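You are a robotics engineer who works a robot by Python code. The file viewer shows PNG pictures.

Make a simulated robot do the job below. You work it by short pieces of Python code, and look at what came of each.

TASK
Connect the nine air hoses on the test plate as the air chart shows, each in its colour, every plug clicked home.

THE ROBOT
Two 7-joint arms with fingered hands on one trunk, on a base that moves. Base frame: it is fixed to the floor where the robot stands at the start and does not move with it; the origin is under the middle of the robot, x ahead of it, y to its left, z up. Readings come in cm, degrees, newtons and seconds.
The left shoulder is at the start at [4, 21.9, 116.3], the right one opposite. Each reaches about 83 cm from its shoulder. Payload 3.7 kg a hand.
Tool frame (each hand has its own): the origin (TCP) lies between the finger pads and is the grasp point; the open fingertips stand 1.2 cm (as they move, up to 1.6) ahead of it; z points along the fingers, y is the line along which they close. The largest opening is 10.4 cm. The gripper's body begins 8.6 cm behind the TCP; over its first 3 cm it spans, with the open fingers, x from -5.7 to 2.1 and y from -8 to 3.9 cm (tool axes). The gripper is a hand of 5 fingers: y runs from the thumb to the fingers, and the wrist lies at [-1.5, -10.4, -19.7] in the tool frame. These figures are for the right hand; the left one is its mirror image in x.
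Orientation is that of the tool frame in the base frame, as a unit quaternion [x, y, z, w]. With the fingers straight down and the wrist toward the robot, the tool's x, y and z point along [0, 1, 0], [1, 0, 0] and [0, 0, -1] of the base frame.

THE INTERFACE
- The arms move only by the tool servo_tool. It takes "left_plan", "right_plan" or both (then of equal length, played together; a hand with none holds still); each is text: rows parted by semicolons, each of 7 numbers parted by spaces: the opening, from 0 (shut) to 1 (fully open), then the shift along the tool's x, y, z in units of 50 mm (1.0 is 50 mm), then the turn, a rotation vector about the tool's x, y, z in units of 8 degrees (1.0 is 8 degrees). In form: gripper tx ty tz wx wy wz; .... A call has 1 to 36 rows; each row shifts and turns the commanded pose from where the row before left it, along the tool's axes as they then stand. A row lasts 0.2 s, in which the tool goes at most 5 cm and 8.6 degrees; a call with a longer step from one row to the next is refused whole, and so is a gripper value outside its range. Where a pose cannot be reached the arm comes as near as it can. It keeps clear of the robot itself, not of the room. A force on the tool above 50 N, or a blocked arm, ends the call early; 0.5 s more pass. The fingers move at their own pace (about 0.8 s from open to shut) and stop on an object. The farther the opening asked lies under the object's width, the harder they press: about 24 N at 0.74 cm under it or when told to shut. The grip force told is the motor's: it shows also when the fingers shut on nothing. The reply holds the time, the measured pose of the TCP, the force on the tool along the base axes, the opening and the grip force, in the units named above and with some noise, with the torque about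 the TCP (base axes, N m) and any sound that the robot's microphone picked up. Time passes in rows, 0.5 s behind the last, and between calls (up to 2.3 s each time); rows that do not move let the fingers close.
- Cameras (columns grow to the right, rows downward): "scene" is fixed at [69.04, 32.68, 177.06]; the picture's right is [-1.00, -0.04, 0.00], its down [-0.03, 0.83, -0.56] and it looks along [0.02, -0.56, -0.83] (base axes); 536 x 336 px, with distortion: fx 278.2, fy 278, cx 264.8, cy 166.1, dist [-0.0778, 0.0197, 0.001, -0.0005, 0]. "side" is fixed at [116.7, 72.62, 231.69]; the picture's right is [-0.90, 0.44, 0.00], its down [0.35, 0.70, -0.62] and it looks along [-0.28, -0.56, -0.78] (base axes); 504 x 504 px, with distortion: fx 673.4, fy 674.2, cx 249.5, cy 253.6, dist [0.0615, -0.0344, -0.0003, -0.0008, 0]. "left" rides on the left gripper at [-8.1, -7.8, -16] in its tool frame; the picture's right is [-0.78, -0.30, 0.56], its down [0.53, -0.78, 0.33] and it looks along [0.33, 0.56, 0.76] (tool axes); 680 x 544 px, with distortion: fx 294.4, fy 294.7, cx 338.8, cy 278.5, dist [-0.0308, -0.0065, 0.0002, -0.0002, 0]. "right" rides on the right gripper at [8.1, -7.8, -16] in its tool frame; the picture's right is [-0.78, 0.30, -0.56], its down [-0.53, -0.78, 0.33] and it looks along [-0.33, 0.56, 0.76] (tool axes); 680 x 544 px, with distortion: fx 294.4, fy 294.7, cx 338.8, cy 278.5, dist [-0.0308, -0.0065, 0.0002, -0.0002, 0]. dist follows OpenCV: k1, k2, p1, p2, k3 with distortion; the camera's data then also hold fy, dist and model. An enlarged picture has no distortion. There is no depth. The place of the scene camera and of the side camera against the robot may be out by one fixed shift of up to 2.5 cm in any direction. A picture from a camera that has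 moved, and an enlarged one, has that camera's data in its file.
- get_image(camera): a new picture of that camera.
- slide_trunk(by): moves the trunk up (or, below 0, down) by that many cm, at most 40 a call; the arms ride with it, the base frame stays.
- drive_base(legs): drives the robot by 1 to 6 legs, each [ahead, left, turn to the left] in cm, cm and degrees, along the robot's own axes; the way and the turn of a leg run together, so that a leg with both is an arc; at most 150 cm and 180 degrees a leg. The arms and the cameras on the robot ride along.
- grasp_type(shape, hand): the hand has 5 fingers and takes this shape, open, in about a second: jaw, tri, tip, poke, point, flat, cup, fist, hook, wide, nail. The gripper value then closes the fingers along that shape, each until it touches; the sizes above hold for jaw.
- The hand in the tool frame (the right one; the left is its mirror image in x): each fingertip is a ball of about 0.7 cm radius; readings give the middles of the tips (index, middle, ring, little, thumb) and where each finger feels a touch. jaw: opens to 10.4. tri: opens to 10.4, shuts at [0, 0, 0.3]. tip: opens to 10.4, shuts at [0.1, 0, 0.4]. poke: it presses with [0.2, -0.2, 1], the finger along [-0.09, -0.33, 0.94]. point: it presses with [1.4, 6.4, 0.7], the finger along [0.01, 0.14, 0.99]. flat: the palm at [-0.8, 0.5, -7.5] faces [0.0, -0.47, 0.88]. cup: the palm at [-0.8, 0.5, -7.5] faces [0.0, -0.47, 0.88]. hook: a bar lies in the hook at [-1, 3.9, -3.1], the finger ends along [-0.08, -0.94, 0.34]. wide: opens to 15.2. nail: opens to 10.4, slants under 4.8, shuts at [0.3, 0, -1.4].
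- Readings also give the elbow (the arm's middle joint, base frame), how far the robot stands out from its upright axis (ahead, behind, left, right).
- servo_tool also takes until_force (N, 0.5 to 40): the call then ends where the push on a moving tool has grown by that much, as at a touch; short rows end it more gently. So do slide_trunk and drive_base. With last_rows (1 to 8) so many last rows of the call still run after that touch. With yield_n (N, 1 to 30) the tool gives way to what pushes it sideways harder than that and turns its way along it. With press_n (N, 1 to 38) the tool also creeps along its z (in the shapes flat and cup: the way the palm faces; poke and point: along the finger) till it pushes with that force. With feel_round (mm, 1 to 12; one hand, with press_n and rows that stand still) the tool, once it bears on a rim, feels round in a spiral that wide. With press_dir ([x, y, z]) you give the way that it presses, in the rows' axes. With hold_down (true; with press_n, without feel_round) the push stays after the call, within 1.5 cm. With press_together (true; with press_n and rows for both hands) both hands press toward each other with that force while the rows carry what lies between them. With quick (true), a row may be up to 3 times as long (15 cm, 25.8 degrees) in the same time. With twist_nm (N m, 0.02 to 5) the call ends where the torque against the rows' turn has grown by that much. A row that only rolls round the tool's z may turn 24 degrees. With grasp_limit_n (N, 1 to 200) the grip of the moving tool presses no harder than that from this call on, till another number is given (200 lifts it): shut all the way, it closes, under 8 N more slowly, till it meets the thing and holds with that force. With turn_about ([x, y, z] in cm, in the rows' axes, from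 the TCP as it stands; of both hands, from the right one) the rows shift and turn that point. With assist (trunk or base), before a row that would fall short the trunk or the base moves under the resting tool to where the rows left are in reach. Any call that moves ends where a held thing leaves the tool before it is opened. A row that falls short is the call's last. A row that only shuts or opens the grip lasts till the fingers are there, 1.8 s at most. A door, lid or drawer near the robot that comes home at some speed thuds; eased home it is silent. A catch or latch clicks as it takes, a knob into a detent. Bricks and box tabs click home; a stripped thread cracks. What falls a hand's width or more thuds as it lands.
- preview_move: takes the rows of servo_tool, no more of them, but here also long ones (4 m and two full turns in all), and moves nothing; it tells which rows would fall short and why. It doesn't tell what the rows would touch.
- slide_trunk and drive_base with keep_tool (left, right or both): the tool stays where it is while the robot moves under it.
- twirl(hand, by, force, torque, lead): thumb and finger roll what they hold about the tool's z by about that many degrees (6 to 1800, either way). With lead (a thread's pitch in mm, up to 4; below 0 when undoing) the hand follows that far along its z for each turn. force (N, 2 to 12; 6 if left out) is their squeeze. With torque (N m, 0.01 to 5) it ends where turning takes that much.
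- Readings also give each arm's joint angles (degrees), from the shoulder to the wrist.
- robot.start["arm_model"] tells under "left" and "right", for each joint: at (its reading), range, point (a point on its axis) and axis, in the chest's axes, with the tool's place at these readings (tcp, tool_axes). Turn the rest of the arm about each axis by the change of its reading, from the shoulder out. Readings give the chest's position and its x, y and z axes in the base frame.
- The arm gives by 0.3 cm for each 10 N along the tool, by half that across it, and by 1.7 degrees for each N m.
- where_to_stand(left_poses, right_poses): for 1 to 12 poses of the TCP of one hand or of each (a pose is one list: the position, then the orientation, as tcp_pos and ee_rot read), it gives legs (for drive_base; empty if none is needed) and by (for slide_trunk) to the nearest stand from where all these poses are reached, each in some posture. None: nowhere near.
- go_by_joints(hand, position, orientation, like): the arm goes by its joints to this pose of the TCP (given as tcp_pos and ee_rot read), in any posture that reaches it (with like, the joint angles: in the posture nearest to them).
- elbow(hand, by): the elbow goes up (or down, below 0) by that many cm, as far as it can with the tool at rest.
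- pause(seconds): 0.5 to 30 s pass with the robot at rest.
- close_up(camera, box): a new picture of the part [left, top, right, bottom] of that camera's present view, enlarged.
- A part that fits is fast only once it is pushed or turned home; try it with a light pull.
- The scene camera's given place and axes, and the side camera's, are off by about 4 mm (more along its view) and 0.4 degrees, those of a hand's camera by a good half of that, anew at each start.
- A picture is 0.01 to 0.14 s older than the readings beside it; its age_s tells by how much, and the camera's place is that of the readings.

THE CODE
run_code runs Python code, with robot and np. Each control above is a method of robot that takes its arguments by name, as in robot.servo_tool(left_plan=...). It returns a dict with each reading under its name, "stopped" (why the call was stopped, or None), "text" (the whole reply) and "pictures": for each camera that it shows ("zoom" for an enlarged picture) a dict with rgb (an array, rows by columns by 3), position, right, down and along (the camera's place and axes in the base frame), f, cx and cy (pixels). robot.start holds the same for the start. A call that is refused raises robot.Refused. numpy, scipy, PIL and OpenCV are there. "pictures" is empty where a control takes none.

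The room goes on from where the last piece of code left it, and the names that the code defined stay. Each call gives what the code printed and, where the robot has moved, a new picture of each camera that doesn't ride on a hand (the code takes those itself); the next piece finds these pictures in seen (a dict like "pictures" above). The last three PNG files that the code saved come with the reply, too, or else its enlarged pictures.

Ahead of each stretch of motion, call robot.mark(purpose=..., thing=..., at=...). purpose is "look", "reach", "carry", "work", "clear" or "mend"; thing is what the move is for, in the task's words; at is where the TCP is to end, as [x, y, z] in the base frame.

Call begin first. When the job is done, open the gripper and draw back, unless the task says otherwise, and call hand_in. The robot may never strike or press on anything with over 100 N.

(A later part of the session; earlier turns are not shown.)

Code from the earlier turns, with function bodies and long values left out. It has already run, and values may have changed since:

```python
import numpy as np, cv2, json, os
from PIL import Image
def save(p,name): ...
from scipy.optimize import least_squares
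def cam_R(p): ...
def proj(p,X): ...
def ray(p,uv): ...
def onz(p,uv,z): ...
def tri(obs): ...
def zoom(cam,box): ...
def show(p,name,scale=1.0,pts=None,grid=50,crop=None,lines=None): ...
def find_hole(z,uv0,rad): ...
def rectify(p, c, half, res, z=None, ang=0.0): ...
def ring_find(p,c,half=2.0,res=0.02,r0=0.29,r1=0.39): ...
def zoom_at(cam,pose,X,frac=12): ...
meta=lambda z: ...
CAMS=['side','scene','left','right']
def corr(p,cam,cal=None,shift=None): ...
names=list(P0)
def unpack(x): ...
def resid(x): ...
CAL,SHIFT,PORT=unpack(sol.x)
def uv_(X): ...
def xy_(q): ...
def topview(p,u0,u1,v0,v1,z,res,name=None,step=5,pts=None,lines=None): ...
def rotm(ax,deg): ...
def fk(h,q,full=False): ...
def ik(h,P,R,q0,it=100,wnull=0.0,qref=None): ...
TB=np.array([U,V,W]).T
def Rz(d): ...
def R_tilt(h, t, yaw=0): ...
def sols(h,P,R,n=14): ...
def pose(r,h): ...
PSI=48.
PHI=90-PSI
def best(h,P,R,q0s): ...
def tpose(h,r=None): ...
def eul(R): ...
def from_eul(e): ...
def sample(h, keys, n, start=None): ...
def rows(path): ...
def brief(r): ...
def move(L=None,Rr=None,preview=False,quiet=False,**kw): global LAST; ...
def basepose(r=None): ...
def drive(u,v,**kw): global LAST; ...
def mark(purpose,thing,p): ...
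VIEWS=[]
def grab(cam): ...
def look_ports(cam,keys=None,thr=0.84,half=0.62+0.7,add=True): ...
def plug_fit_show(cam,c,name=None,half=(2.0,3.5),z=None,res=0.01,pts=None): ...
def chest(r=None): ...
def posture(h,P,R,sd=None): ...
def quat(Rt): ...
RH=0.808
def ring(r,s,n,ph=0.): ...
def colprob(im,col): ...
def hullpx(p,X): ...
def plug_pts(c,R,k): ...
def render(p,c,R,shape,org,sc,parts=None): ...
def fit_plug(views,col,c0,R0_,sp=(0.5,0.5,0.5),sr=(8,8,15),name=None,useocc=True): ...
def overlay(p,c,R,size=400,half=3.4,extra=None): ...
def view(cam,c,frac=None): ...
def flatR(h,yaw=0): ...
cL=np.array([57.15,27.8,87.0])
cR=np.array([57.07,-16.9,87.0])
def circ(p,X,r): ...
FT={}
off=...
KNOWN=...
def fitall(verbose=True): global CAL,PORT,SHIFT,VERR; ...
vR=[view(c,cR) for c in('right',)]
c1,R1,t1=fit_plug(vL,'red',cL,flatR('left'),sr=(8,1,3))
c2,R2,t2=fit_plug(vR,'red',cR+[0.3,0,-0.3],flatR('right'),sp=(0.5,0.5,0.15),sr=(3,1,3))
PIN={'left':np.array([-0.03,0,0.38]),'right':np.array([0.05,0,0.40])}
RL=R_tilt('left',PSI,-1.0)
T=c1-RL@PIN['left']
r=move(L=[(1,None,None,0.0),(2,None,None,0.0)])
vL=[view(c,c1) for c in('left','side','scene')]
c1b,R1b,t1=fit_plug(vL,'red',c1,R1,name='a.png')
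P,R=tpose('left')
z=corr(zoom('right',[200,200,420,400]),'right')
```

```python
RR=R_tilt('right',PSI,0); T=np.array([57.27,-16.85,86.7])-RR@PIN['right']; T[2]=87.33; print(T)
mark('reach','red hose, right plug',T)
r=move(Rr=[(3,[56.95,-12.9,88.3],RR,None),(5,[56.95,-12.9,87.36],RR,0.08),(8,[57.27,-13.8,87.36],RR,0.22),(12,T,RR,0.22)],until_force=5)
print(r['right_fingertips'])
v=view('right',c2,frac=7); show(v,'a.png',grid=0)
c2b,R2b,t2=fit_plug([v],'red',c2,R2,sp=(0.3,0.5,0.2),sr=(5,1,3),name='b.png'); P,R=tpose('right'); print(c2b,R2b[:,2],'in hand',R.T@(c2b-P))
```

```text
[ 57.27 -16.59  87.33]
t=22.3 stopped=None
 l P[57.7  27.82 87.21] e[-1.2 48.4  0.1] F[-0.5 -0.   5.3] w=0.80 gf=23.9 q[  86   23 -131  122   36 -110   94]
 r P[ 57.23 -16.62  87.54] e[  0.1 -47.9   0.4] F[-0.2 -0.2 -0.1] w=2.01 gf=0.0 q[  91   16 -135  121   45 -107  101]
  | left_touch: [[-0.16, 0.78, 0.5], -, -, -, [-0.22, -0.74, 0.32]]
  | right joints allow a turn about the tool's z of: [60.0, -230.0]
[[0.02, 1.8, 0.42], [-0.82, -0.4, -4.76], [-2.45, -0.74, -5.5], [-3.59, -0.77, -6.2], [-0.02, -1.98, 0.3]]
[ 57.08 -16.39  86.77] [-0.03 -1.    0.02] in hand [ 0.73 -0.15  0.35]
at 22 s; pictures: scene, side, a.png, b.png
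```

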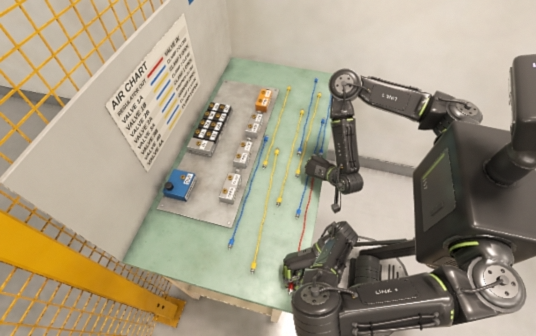

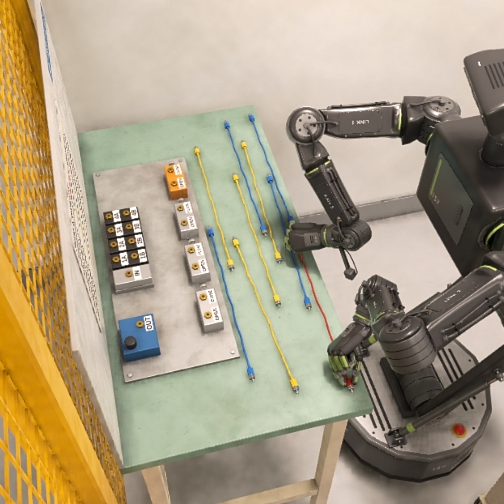

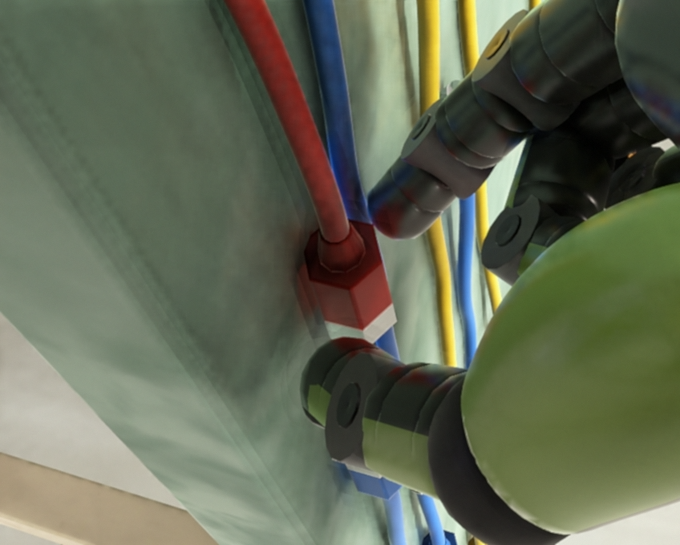

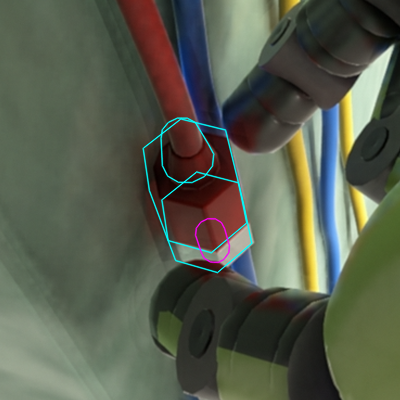

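```python
print(r['text'])
vL=[view(c,c1) for c in('left','side','scene')]
c1b,R1b,t1=fit_plug(vL,'red',c1b,R1b); P,R=tpose('left'); print(c1b,R1b[:,2],'in hand',R.T@(c1b-P),R.T@R1b)
ims=[]
for p in vL:
    im=overlay(p,c1b,R1b,520,half=2.4); ims.append((255*(im/255.)**0.7).astype(np.uint8))
Image.fromarray(np.hstack(ims)).save('a.png')
z=corr(zoom('right',[200,200,420,400]),'right'); topview(z,54,63,-24,-8,86.25,0.02,'b.png',step=1)
```

```text
time_s: 22.3
left_tcp_pos: [62.26, 15.04, 87.21]
left_ee_rot: [0.715, 0.566, 0.321, -0.255]
left_force: [-0.5, 0.1, 5.3]
left_ft_torque: [0.01, -0.02, 0.01]
left_grip_width: 0.8
left_gripper_force: 23.9
left_shape: tip
left_fingertips: [[-0.18, 1.21, 0.36], [0.79, -0.2, -5.78], [2.55, -0.46, -6.45], [3.75, -0.59, -7.0], [-0.08, -1.11, 0.35]]
left_touch: [[-0.16, 0.78, 0.5], -, -, -, [-0.22, -0.74, 0.32]]
left_joint angles: [85.8, 23.0, -130.9, 121.6, 36.0, -110.4, 93.7]
left_elbow: [59.96, 25.59, 117.92]
right_tcp_pos: [52.45, -28.3, 87.54]
right_ee_rot: [0.711, 0.574, -0.317, 0.253]
right_force: [-0.2, -0.2, -0.1]
right_ft_torque: [-0.03, 0.0, -0.02]
right_grip_width: 2.01
right_gripper_force: 0.0
right_shape: tip
right_fingertips: [[0.02, 1.8, 0.42], [-0.82, -0.4, -4.76], [-2.45, -0.74, -5.5], [-3.59, -0.77, -6.2], [-0.02, -1.98, 0.3]]
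right_joint angles: [91.0, 15.7, -135.4, 121.0, 44.9, -106.8, 101.1]
right_elbow: [47.95, -35.23, 120.55]
right joints allow a turn about the tool's z of: [60.0, -230.0]
trunk travel left (down, up): [-45.1, 2.0]
robot x, y, heading: [20.0, 0.55, -12.4]
stands out: [42.6, 30.3, 40.2, 36.1]
chest position: [20.16, 0.51, 121.58]
chest axes: [[0.977, -0.2131, -0.0021], [0.2131, 0.977, 0.0], [0.002, -0.0005, 1.0]]
[57.68 27.82 86.59] [ 0.    1.   -0.04] in hand [-0.46 -0.01  0.41] [[ 0.69  0.37  0.63]
 [-0.46  0.89 -0.02]
 [-0.56 -0.28  0.78]]
at 22 s; pictures: a.png, b.png
```

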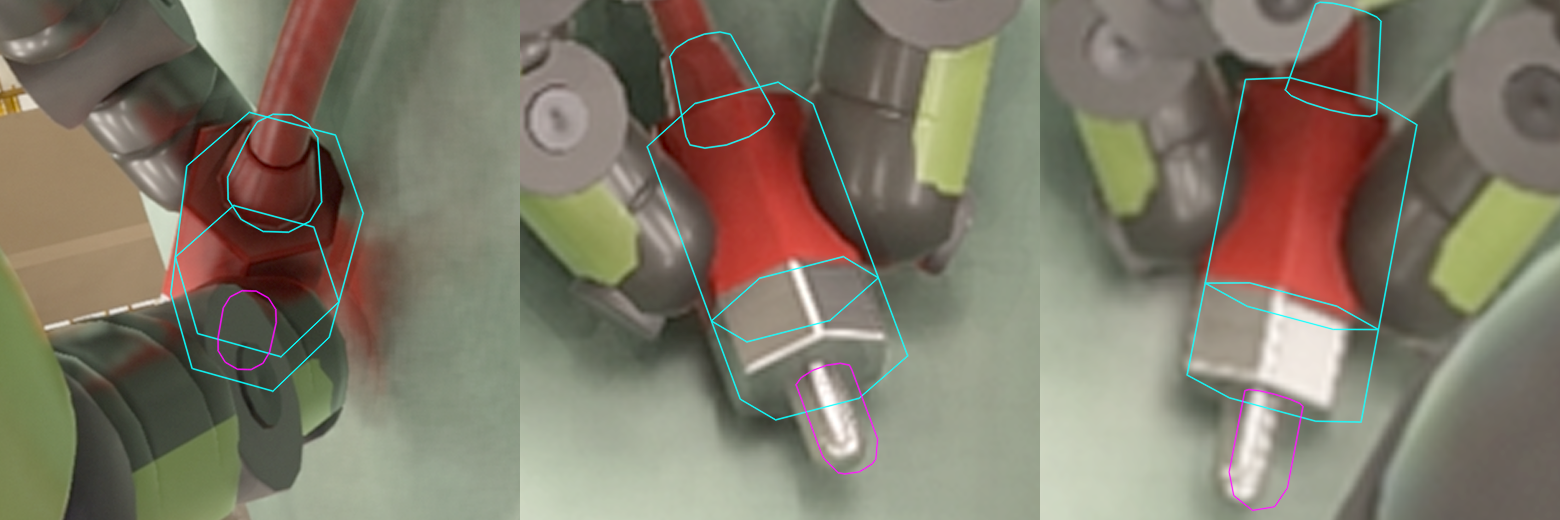

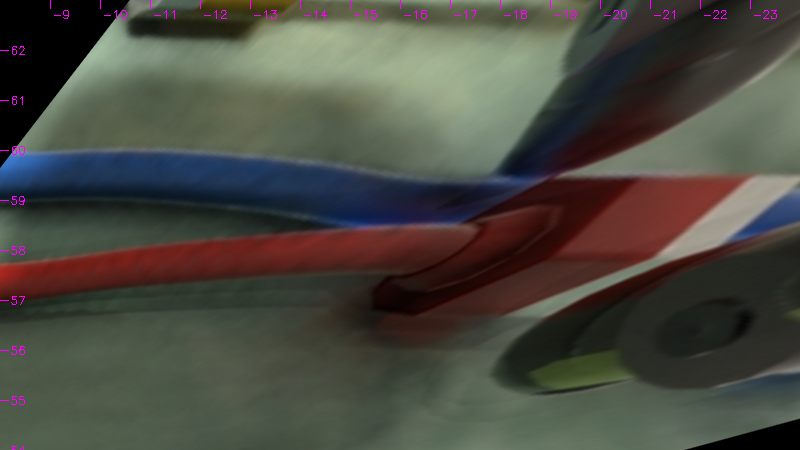

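```python
T=np.array([56.15,-16.6,87.1])
mark('reach','red hose, right plug',T)
r=move(Rr=[(1,None,None,0.17),(5,[56.1,-16.6,87.5],RR,0.17),(8,[56.15,-16.6,86.9],RR,0.17)],until_force=3)
print(r['right_fingertips'])
v=view('right',c2+[-1,0,0],frac=7); show(v,'a.png',grid=0)
c2b,R2b,t2=fit_plug([v],'red',c2+[-1,0,0],R2,sp=(0.3,0.5,0.1),sr=(8,1,3),name='b.png'); P,R=tpose('right'); print(c2b,R2b[:,2],'in hand',R.T@(c2b-P))
```

```text
t=24.5 stopped=stopped in row 8 (right hand): the force on the tool changed by as much as was asked; the commanded pose now lies on the row's line, as far along as the tool got
 l P[57.67 27.74 87.28] e[-1.3 48.3  0.1] F[ 0.7 -0.4  2.6] w=0.80 gf=23.9 q[  86   23 -131  122   36 -110   94]
 r P[ 56.22 -16.63  87.11] e[ -0.7 -48.4  -0.7] F[ 0.4 -0.1  0.7] w=1.92 gf=0.0 q[  89   15 -136  122   44 -109  103]
  | left_touch: [[-0.23, 0.82, 0.57], -, -, -, [-0.17, -0.68, 0.41]]
  | right_touch: [-, -, -, -, [0.26, -2.01, 1.19]]
  | right joints allow a turn about the tool's z of: [50.0, -230.0]
  | stopped in row 8 (right hand): the force on the tool changed by as much as was asked; the commanded pose now lies on the row's line, as far along as the tool got
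[[-0.08, 1.48, 0.43], [-0.92, -0.35, -4.71], [-2.45, -0.74, -5.5], [-3.59, -0.77, -6.2], [-0.04, -1.74, 0.27]]
[ 56.18 -16.95  86.45] [-0.09 -1.    0.01] in hand [ 0.28 -0.05  0.68]
at 25 s; pictures: scene, side, a.png, b.png
```

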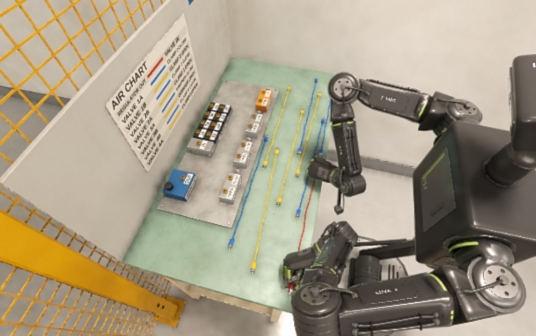

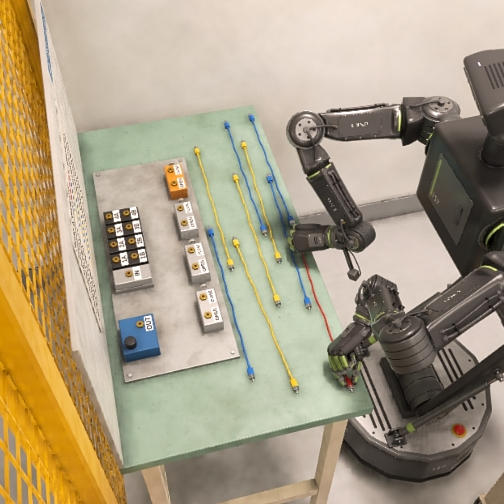

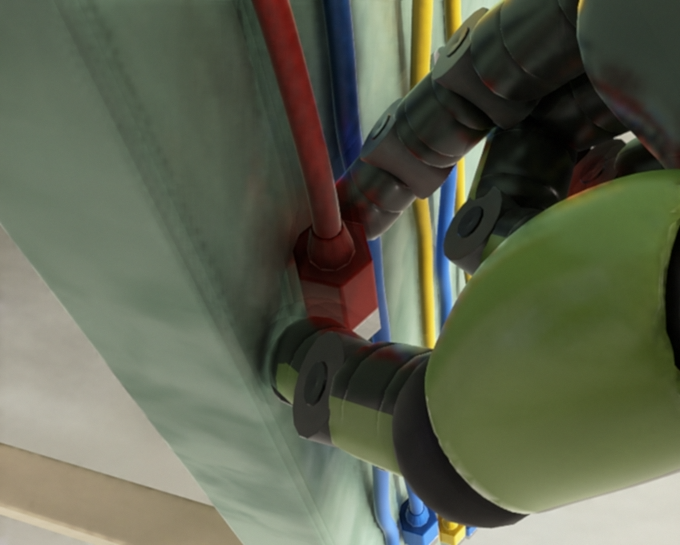

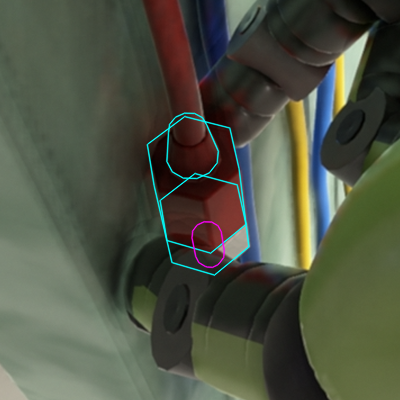

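```python
r=move(Rr=[(1,None,None,0.0),(2,None,None,0.0)]); print(r['right_fingertips'])
PL,_=tpose('left'); PR,_=tpose('right')
mark('carry','red hose',PR+[0.5,1,4])
r=move(L=[(6,PL+[0,-1,4],None,None)],Rr=[(6,PR+[0.5,1,4],None,None)]); print(r['left_fingertips'],r['right_fingertips'])
INH={'left':(np.array([-0.35,0,0.45]),R_tilt('left',PSI).T@flatR('left')),'right':(np.array([0.3,0,0.55]),R_tilt('right',PSI).T@flatR('right'))}
def plug_now(h):
    P,R=tpose(h); return P+R@INH[h][0],R@INH[h][1]
ims=[]
for h in('left','right'):
    c,R=plug_now(h); vs=[view(cam,c) for cam in (h,'side','scene')]
    ims.append(np.hstack([(255*(overlay(p,c,R,450,half=2.8)/255.)**0.7).astype(np.uint8) for p in vs]))
Image.fromarray(np.vstack(ims)).save('a.png')
```

```text
t=25.8 stopped=None
 l P[57.67 27.73 87.3 ] e[-1.3 48.3  0.1] F[0.1 0.1 2.7] w=0.92 gf=24.2 q[  86   23 -131  122   36 -110   94]
 r P[ 56.19 -16.76  87.16] e[ -0.7 -48.3  -0.8] F[ 0.7 -1.7  4. ] w=0.97 gf=23.5 q[  89   15 -136  122   44 -109  103]
  | left_mean force: [0.2, 0.52, 2.56]
  | left_touch: [[-0.25, 0.83, 0.6], -, -, -, [-0.23, -0.74, 0.34]]
  | right_mean force: [0.18, -0.39, 2.29]
  | right_touch: [[0.19, 0.9, 0.58], -, -, -, [-0.01, -0.68, 0.38]]
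  | right joints allow a turn about the tool's z of: [50.0, -230.0]
[[0.09, 1.06, 0.36], [-0.95, -0.34, -5.29], [-2.55, -0.71, -6.27], [-3.63, -0.82, -6.7], [-0.1, -1.05, 0.28]]
t=27.2 stopped=stopped in row 5 (left hand): the held thing left the tool; the commanded pose is now the measured one
 l P[57.56 27.33 89.25] e[-1.4 48.3  0.3] F[-0.5  0.1 -0.2] w=0.00 gf=9.4 q[  87   24 -128  124   38 -113   92]
 r P[ 56.57 -16.02  89.03] e[ -0.7 -48.4  -0.7] F[-0.3 -0.8 -0.4] w=0.97 gf=24.0 q[  91   16 -133  123   46 -110  101]
  | right_touch: [[0.11, 0.91, 0.51], -, -, -, [0.19, -0.64, 0.44]]
  | left joints allow a turn about the tool's z of: [230.0, -60.0]
  | right joints allow a turn about the tool's z of: [60.0, -230.0]
  | stopped in row 5 (left hand): the held thing left the tool; the commanded pose is now the measured one
[[-0.14, 0.6, 0.41], [0.85, -0.4, -4.71], [2.56, -0.65, -5.66], [3.67, -0.86, -6.26], [0.01, -0.74, 0.32]] [[0.09, 1.06, 0.36], [-0.93, -0.23, -5.85], [-2.42, -0.41, -6.65], [-3.73, -0.53, -7.03], [-0.04, -1.09, 0.22]]
at 27 s; pictures: scene, side, a.png
```

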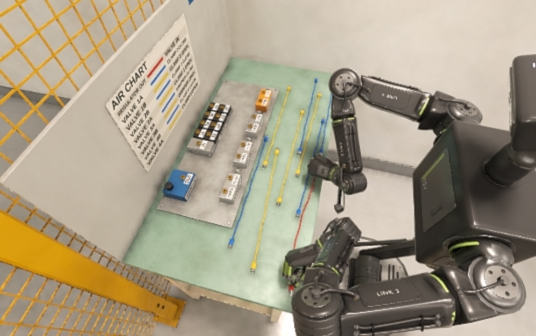

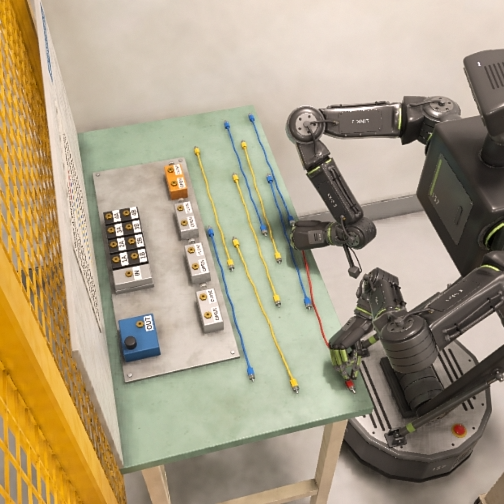

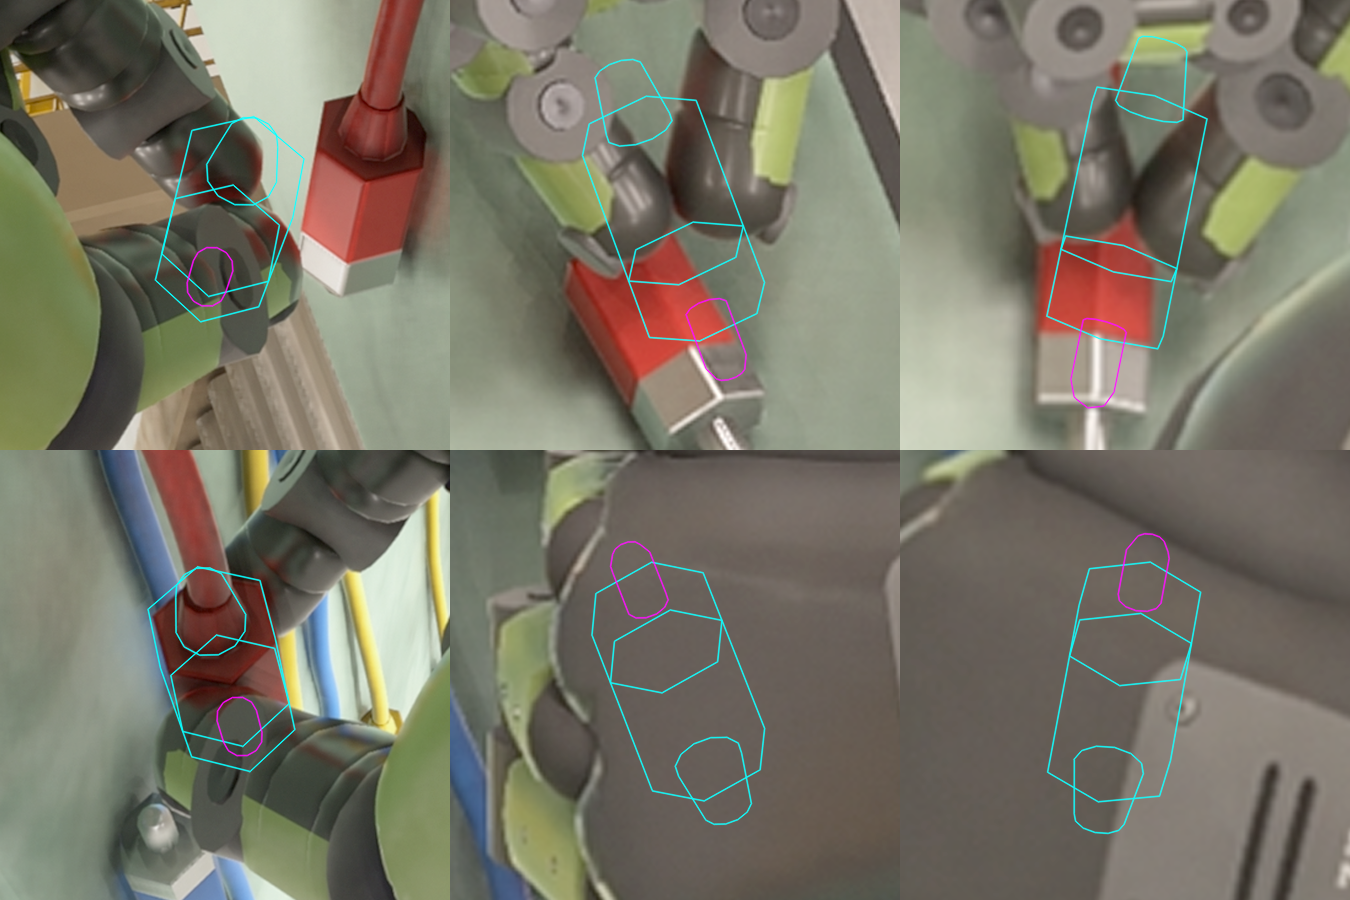

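```python
def overlay(p,c,R,size=400,half=3.4,extra=None,gamma=0.75,draw=True):
    ppc=np.linalg.norm(proj(p,TB@c+p['right']*1.0)-proj(p,TB@c)); cen=proj(p,TB@(c+0.5*R[:,2]))[0]; s=size/(2*half*ppc)
    M=np.float32([[s,0,size/2-s*cen[0]],[0,s,size/2-s*cen[1]]]); im=cv2.warpAffine(np.asarray(p['rgb']).astype(np.uint8),M,(size,size),flags=cv2.INTER_CUBIC)
    im=(255*(im/255.)**gamma).astype(np.uint8)
    if not draw: return im
    T=lambda q:np.round((q@M[:,:2].T+M[:,2])*16).astype(np.int32)
    cam=R.T@(TB.T@p['position']-c); Wd=lambda X:T(proj(p,(np.atleast_2d(X)@R.T+c)@TB.T))
    line=lambda X,col=(0,255,255),cl=False:cv2.polylines(im,[Wd(X)],cl,col,1,cv2.LINE_AA,4)
    a,b,d=ring(RH,-0.9,6),ring(RH,0.9,6),ring(RH,1.7,6)
    for i in range(6):
        j=(i+1)%6; n=(a[i]+a[j])*[1,1,0]
        if n@(cam-(a[i]+a[j])/2)>0: line(np.array([a[i],a[j],d[j],d[i]]),cl=True); line(np.array([b[i],b[j]]))
    if cam[2]<-0.9: line(a,cl=True); line(ring(0.31,-1.7,16),cl=True)
    if cam[2]>1.7: line(d,cl=True)
    cv2.polylines(im,[T(hullpx(p,plug_pts(c,R,'boot')))],True,(0,255,255),1,cv2.LINE_AA,4)
    cv2.polylines(im,[T(hullpx(p,plug_pts(c,R,'stem')))],True,(255,0,255),1,cv2.LINE_AA,4)
    for X in (extra or []):
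        q=T(proj(p,TB@X))[0]//16; cv2.drawMarker(im,(int(q[0]),int(q[1])),(0,255,0),cv2.MARKER_CROSS,9,1)
    return im
vL=[view(c,c1) for c in('left','side','scene')]
c1b,R1b,t1=fit_plug(vL,'red',c1,flatR('left',10),sr=(8,2,8)); print(c1b,R1b)
c,R=plug_now('right'); vR=view('right',c); RREF=vR
cr,Rr_,t2=fit_plug([vR],'red',c,R,sp=(0.2,0.1,0.15),sr=(4,6,8)); P,R=tpose('right'); print('right in hand',R.T@(cr-P),R.T@Rr_)
Image.fromarray(np.hstack(t1)).save('a.png')
Image.fromarray(np.hstack([overlay(vR,cr,Rr_,600,2.2),overlay(vR,cr,Rr_,600,2.2,draw=False)])).save('b.png')
```

```text
[57.75 28.06 86.59] [[-0.17  0.97 -0.14]
 [ 0.02  0.14  0.99]
 [ 0.98  0.17 -0.04]]
right in hand [ 0.19 -0.01  0.67] [[ 0.76 -0.04 -0.65]
 [-0.    1.   -0.06]
 [ 0.65  0.04  0.76]]
at 27 s; pictures: a.png, b.png
```

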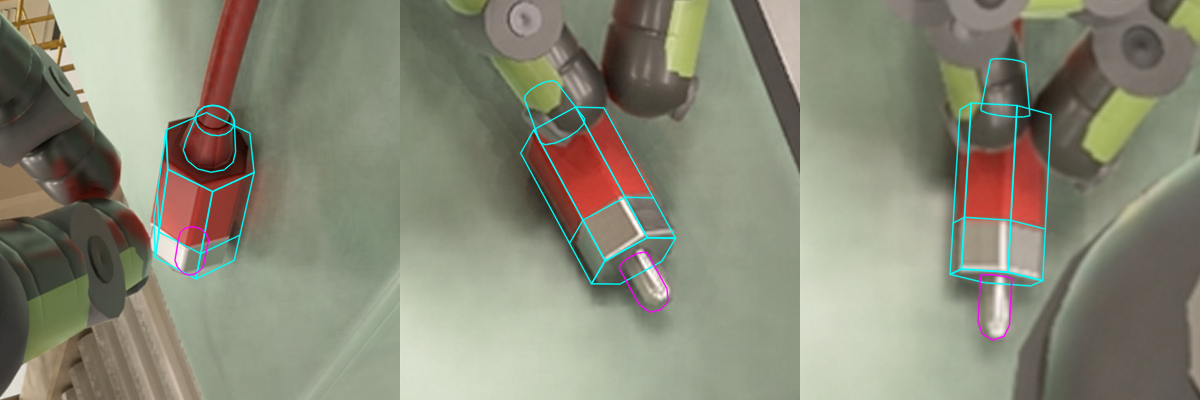

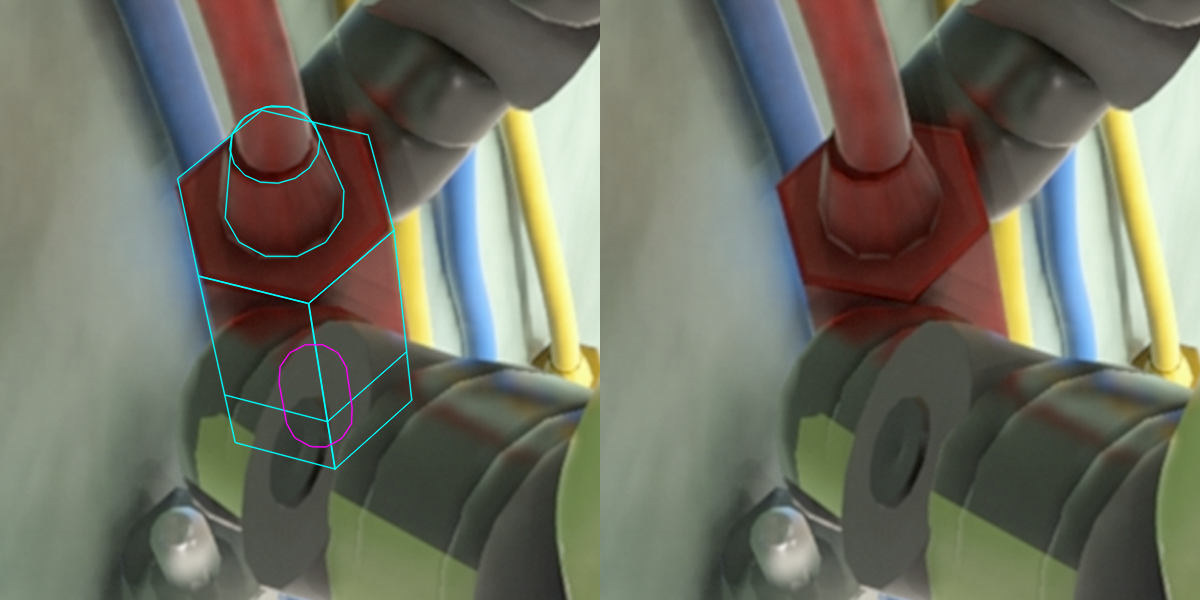

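```python
def R_pick(h,yaw,roll=2.0,psi=None):
    return Rz(yaw)@rotm([0,1,0],-roll)@R_tilt(h,PSI if psi is None else psi)
RL=R_pick('left',8); print(RL[:,1])
T=c1b-RL@PIN['left']; print(T)
mark('mend','red hose, left plug',T)
r=move(L=[(2,[T[0],T[1],88.6],RL,0.24),(4,[T[0],T[1],87.6],RL,0.24),(8,[T[0],T[1],86.6],RL,0.24)],until_force=5)
print(r['left_fingertips'],r['right_fingertips'])
vL=[view(c,c1b) for c in('left','side','scene')]
c,R=plug_now('right'); vR=view('right',c); P,R=tpose('right')
cr2,Rr2,t2=fit_plug([vR],'red',cr,Rr_,sp=(0.2,0.1,0.15),sr=(4,6,8)); print('right in hand',R.T@(cr2-P),R.T@Rr2[:,2])
Image.fromarray(np.hstack([overlay(p,c1b,R1b,450,2.8) for p in vL])).save('a.png')
Image.fromarray(np.hstack([overlay(vR,cr,Rr_,500,2.2),overlay(vR,cr2,Rr2,500,2.2)])).save('b.png')
```

```text
[0.99 0.14 0.03]
[57.78 27.8  86.87]
t=29.4 stopped=stopped in row 8 (left hand): the force on the tool changed by as much as was asked; the commanded pose now lies on the row's line, as far along as the tool got
 l P[57.71 27.72 87.11] e[10.  47.7 -2.8] F[0.4 0.8 2.1] w=2.74 gf=0.1 q[  83   22 -126  117   41 -114   98]
 r P[ 56.55 -16.03  89.04] e[ -0.7 -48.2  -0.7] F[ 0.2 -0.2 -2.2] w=0.97 gf=24.4 q[  92   16 -133  124   46 -110  101]
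  | left_touch: [-, -, -, -, [-0.14, -2.34, 1.19]]
  | right_touch: [[0.13, 0.79, 0.43], -, -, -, [0.19, -0.7, 0.42]]
  | left joints allow a turn about the tool's z of: [220.0, -60.0]
  | stopped in row 8 (left hand): the force on the tool changed by as much as was asked; the commanded pose now lies on the row's line, as far along as the tool got
[[0.06, 1.86, 0.24], [0.85, -0.4, -4.71], [2.56, -0.65, -5.66], [3.59, -0.78, -6.23], [0.11, -2.01, 0.27]] [[0.09, 1.06, 0.36], [-0.93, -0.23, -5.85], [-2.42, -0.41, -6.65], [-3.73, -0.53, -7.03], [-0.04, -1.09, 0.22]]
right in hand [0.16 0.04 0.71] [-0.66 -0.04  0.75]
at 29 s; pictures: scene, side, a.png, b.png
```

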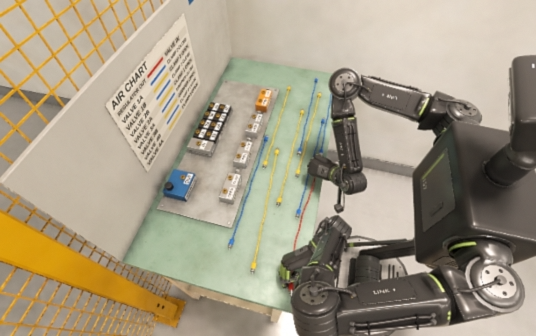

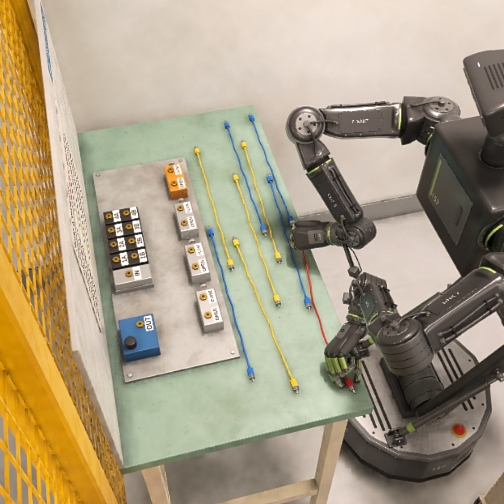

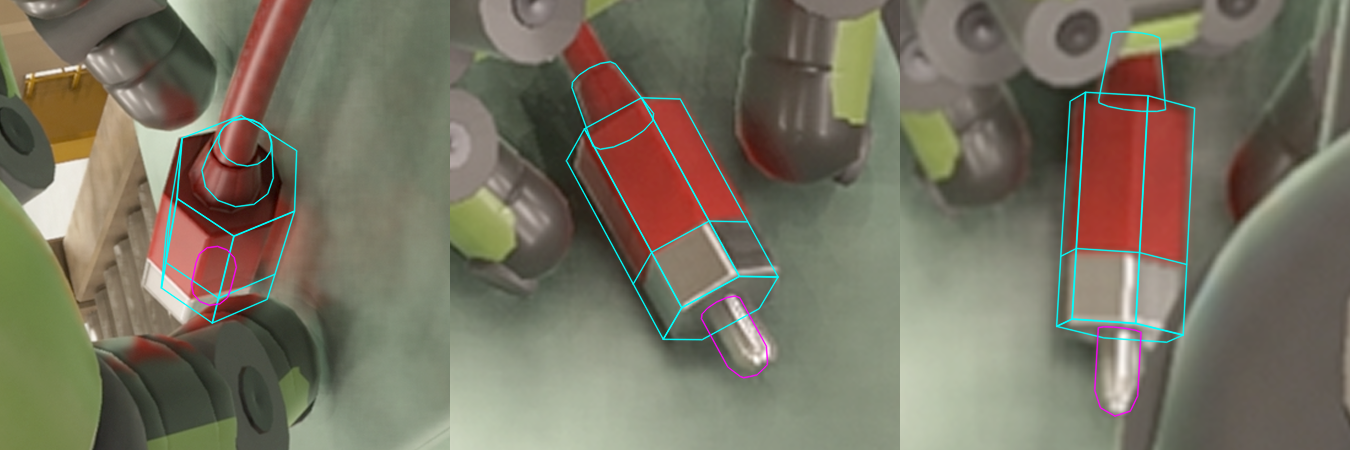

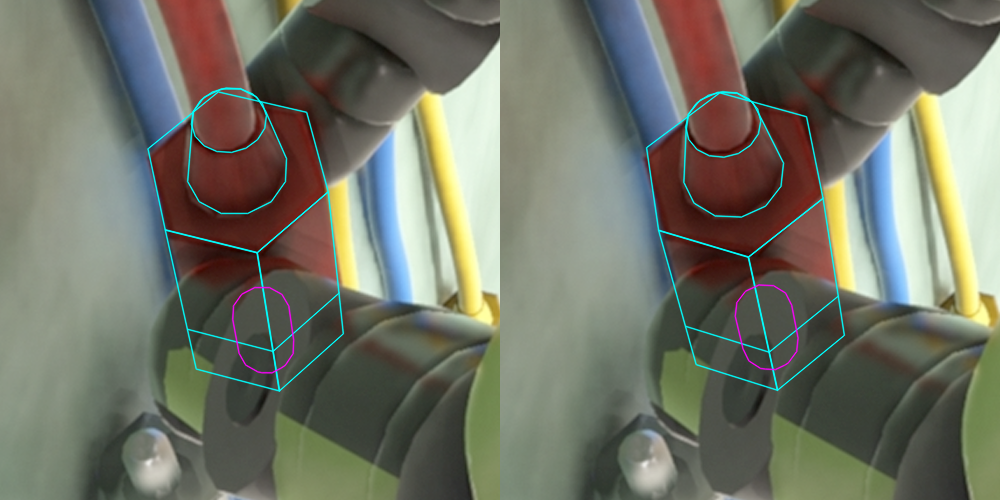

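```python
PL,RLm=tpose('left')
mark('mend','red hose, left plug',PL+[0,-0.7,2.5])
r=move(L=[(1,PL+[0,0,-0.1],None,0.12),(2,PL+[0,0,-0.1],None,0.0),(4,PL+[0,0,-0.1],None,0.0),(9,PL+[0,-0.7,2.5],None,0.0)],grasp_limit_n=12)
print(r['left_fingertips'],r['right_fingertips'])
c,R=plug_now('left'); vL=[view(cam,c) for cam in('left','side','scene')]
cl,Rl,t1=fit_plug(vL,'red',c,R,sp=(0.3,0.2,0.3),sr=(6,8,10)); P,R=tpose('left'); print('left in hand',R.T@(cl-P),R.T@Rl[:,2])
Image.fromarray(np.hstack([overlay(p,cl,Rl,500,2.6) for p in vL])).save('a.png')
```

```text
t=32.0 stopped=None
 l P[57.76 27.17 89.45] e[10.1 47.4 -3. ] F[-0.2  0.6 -0.8] w=1.29 gf=5.5 q[  88   22 -126  120   46 -115   98]
 r P[ 56.56 -16.04  89.08] e[ -0.7 -48.2  -0.7] F[ 0.4 -0.4  0.2] w=0.98 gf=23.9 q[  92   16 -133  124   47 -110  101]
  | left_touch: [[-0.13, 0.82, 0.53], -, -, -, [-0.21, -0.74, 0.46]]
  | right_touch: [[0.34, 0.72, 0.43], -, -, -, [0.28, -0.63, 0.33]]
  | left joints allow a turn about the tool's z of: [220.0, -60.0]
[[-0.11, 1.27, 0.38], [0.89, -0.22, -5.8], [2.56, -0.47, -6.42], [3.76, -0.49, -7.0], [-0.05, -1.34, 0.34]] [[0.1, 1.07, 0.27], [-0.93, -0.23, -5.85], [-2.42, -0.41, -6.65], [-3.73, -0.53, -7.03], [0.02, -0.99, 0.24]]
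left in hand [-0.07 -0.01  0.58] [ 0.69 -0.02  0.72]
at 32 s; pictures: scene, side, a.png
```

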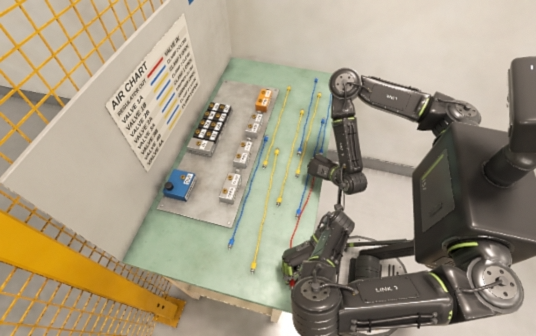

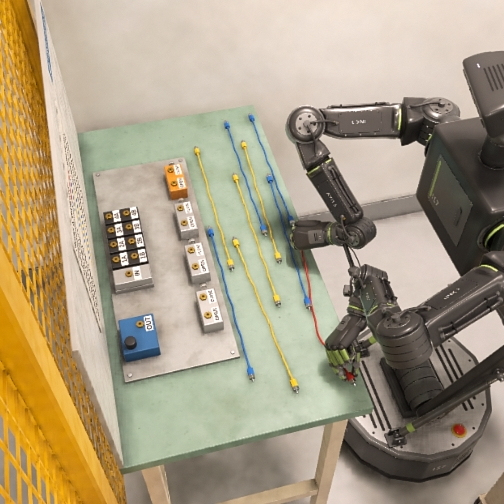

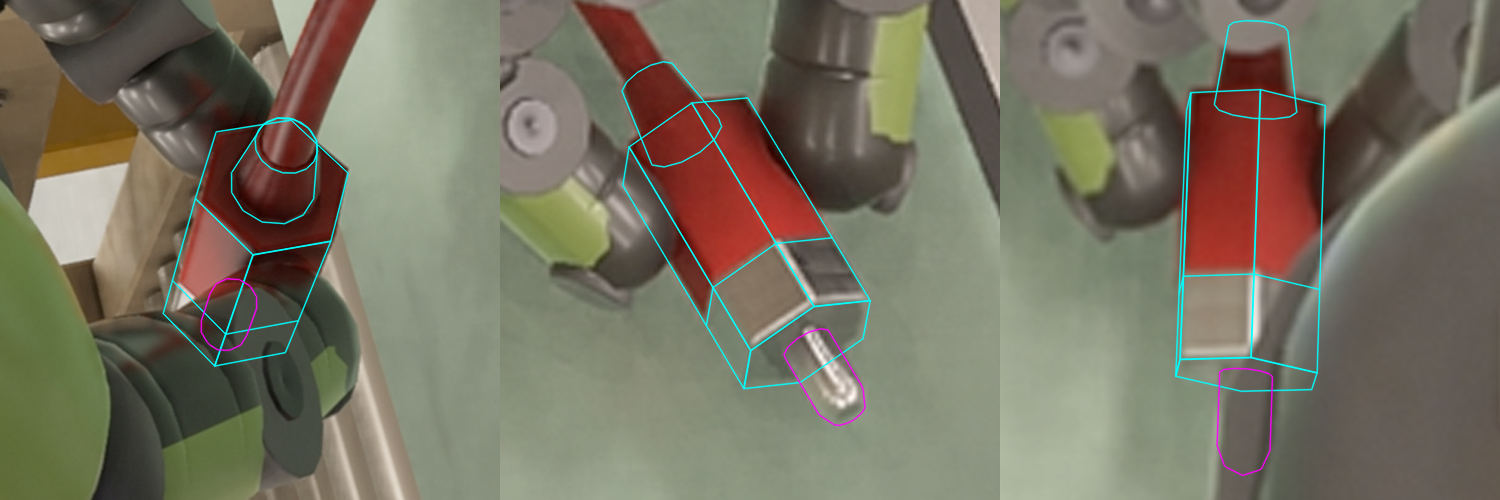

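```python
P,R=tpose('left'); INH['left']=(R.T@(cl-P),R.T@Rl)
P,R=tpose('right'); INH['right']=(np.array([0.19,-0.01,0.67]),R.T@Rr_)
c,Rp=plug_now('right'); vR=view('right',c)
cr2,Rr2,t2=fit_plug([vR],'red',c,Rp,sp=(0.2,0.1,0.15),sr=(4,6,8)); print('right in hand',R.T@(cr2-P),R.T@Rr2[:,2])
Image.fromarray(np.hstack([overlay(RREF,cr,Rr_,500,2.2,draw=False),overlay(vR,c,Rp,500,2.2,draw=False),overlay(vR,cr2,Rr2,500,2.2)])).save('b.png')
def R_ins(h,g):
    # tool orientation that points the held plug straight down, hand yawed by g
    Rn=R_tilt(h,-PHI,g); a=Rn@INH[h][1][:,2]; ax=np.cross(a,[0,0,-1.]); s=np.linalg.norm(ax)
    return (rotm(ax,np.degrees(np.arctan2(s,-a[2]))) if s>1e-6 else np.eye(3))@Rn
def tcp_for(h,R,tip):
    return np.asarray(tip,float)-R@(INH[h][0]+2.66*INH[h][1][:,2])
for h,g in(('left',20),('right',-20)):
    print(h,eul(R_ins(h,g)))
```

```text
right in hand [0.2  0.01 0.87] [-0.66 -0.08  0.75]
left [ 19.14 -43.96  -1.27]
right [-17.11  40.41  -4.39]
at 32 s; pictures: b.png
```

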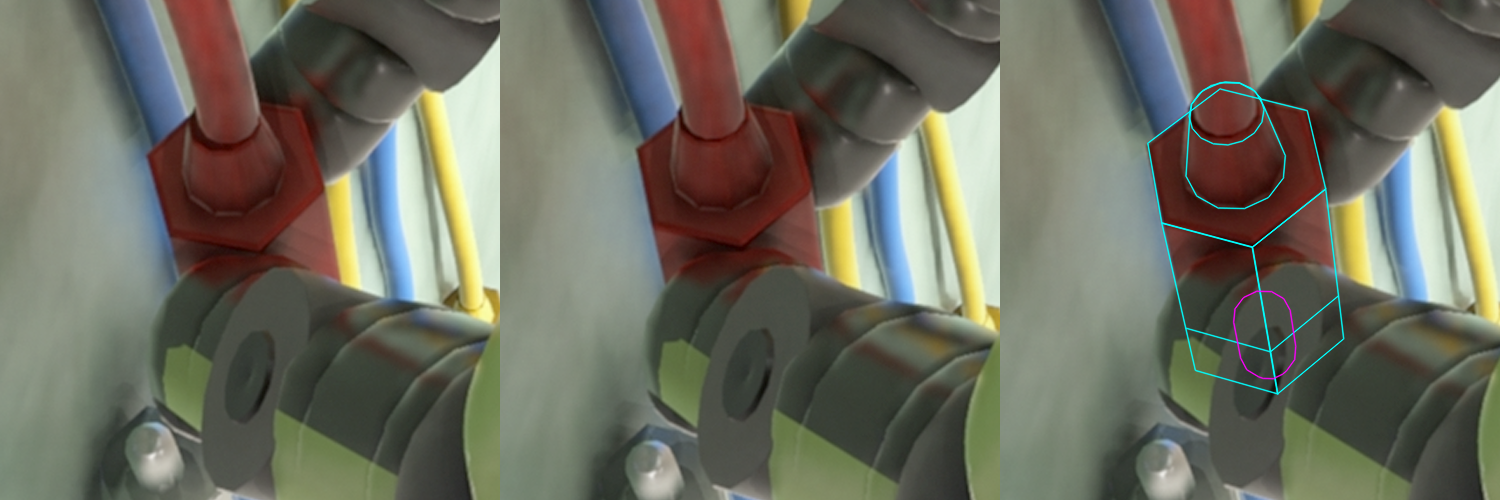

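```python
RR=R_pick('right',-2,roll=1.0); PR,_=tpose('right')
mark('mend','red hose, right plug',[56.35,-16.15,87.05])
r=move(Rr=[(3,[56.35,-16.15,87.6],RR,0.0),(4,[56.35,-16.15,87.4],RR,0.17),(8,[56.35,-16.15,86.6],RR,0.17)],until_force=5,grasp_limit_n=10)
print(r['left_fingertips'],r['right_fingertips'])
c,Rp=plug_now('right'); c[2]=86.65; vR=view('right',c)
cr2,Rr2,t2=fit_plug([vR],'red',c,flatR('right',-4),sp=(0.3,0.3,0.15),sr=(6,2,10)); P,R=tpose('right'); print(cr2,'right in hand',R.T@(cr2-P),R.T@Rr2[:,2])
Image.fromarray(np.hstack([overlay(vR,cr2,Rr2,500,2.6,draw=False),overlay(vR,cr2,Rr2,500,2.6)])).save('b.png')
```

```text
t=34.1 stopped=stopped in row 8 (right hand): the force on the tool changed by as much as was asked; the commanded pose now lies on the row's line, as far along as the tool got
 l P[57.81 27.2  89.4 ] e[10.1 47.7 -2.9] F[-0.5 -0.3  0.2] w=1.29 gf=5.4 q[  88   22 -126  120   46 -115   98]
 r P[ 56.23 -16.28  86.95] e[ -3.1 -48.   -1.6] F[-0.6 -1.2  0.8] w=2.19 gf=0.1 q[  88   15 -134  121   45 -111  103]
  | left_touch: [[-0.19, 0.81, 0.47], -, -, -, [-0.31, -0.83, 0.51]]
  | right_touch: [-, -, -, -, [0.28, -1.63, 0.99]]
  | right joints allow a turn about the tool's z of: [50.0, -230.0]
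  | stopped in row 8 (right hand): the force on the tool changed by as much as was asked; the commanded pose now lies on the row's line, as far along as the tool got
[[-0.11, 1.27, 0.38], [0.89, -0.22, -5.8], [2.56, -0.47, -6.42], [3.76, -0.49, -7.0], [-0.05, -1.34, 0.34]] [[-0.01, 1.48, 0.26], [-0.93, -0.23, -5.85], [-2.42, -0.41, -6.65], [-3.73, -0.53, -7.03], [0.04, -1.6, 0.16]]
[ 56.37 -16.62  86.6 ] right in hand [0.04 0.14 0.49] [-0.69 -0.03  0.72]
at 34 s; pictures: scene, side, b.png
```

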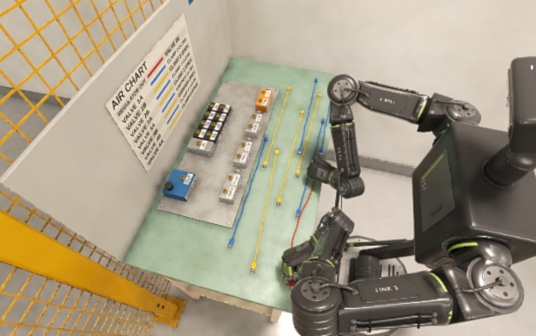

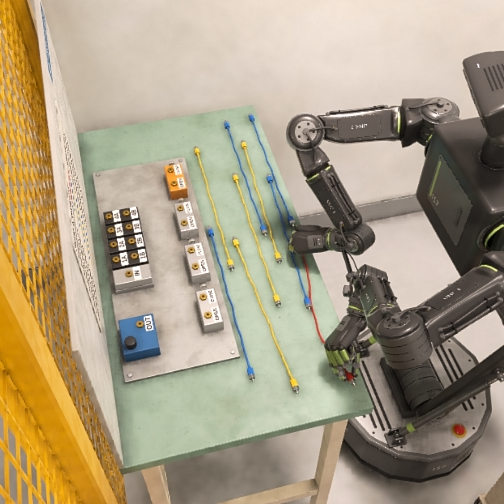

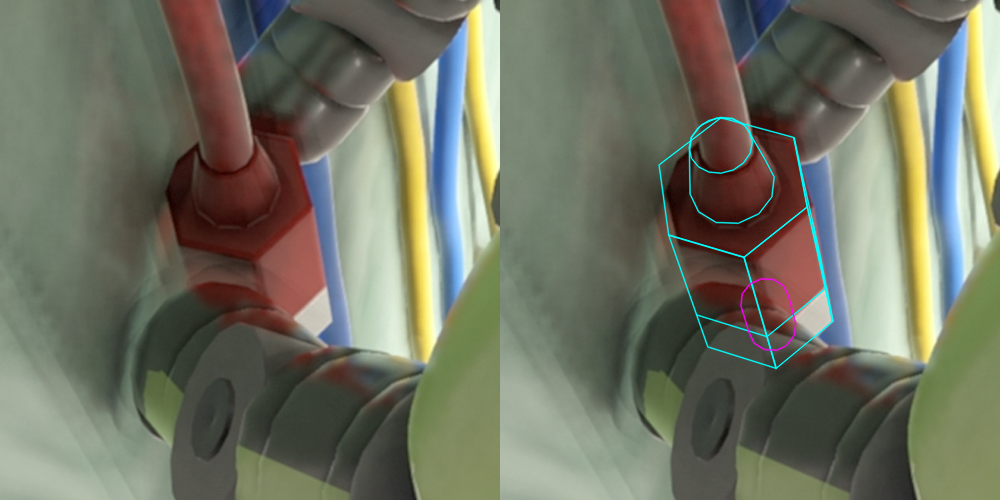

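```python
PR,_=tpose('right')
mark('mend','red hose, right plug',PR+[0.5,0.7,2.5])
r=move(Rr=[(1,PR+[0,0,-0.08],None,0.12),(2,PR+[0,0,-0.08],None,0.0),(4,PR+[0,0,-0.08],None,0.0),(9,PR+[0.5,0.7,2.5],None,0.0)],grasp_limit_n=12)
print(r['left_fingertips'],r['right_fingertips'])
INH['right']=(np.array([0.1,0,0.55]),R_tilt('right',PSI).T@flatR('right'))
c,Rp=plug_now('right'); vR=view('right',c); RREF=vR
cr,Rr_,t2=fit_plug([vR],'red',c,Rp,sp=(0.2,0.05,0.12),sr=(4,4,10)); P,R=tpose('right'); print('right in hand',R.T@(cr-P),R.T@Rr_[:,2])
INH['right']=(R.T@(cr-P),R.T@Rr_)
c,Rp=plug_now('left'); vL=view('left',c)
Image.fromarray(np.hstack([overlay(vR,cr,Rr_,500,2.2,draw=False),overlay(vR,cr,Rr_,500,2.2),overlay(vL,c,Rp,500,2.2)])).save('b.png')
```

```text
t=36.6 stopped=None
 l P[57.79 27.19 89.41] e[10.1 47.7 -2.9] F[-0.  -0.7 -0.5] w=1.44 gf=5.3 q[  88   22 -126  120   46 -115   98]
 r P[ 56.75 -15.55  89.59] e[ -2.9 -47.9  -1.4] F[-0.6 -1.  -0.6] w=1.33 gf=6.0 q[  91   15 -130  122   48 -112  101]
  | left_touch: [[-0.2, 0.85, 0.53], -, -, -, [-0.17, -0.87, 0.36]]
  | right_touch: [[0.23, 0.94, 0.45], -, -, -, [0.2, -0.72, 0.54]]
  | right joints allow a turn about the tool's z of: [60.0, -230.0]
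[[-0.12, 1.2, 0.31], [0.89, -0.22, -5.8], [2.56, -0.47, -6.42], [3.76, -0.49, -7.0], [0.11, -1.31, 0.23]] [[0.11, 1.22, 0.47], [-0.9, -0.24, -5.79], [-2.6, -0.54, -6.39], [-3.7, -0.54, -7.03], [0.01, -1.25, 0.26]]
right in hand [ 0.03 -0.11  0.9 ] [-0.67 -0.03  0.74]
at 37 s; pictures: scene, side, b.png
```

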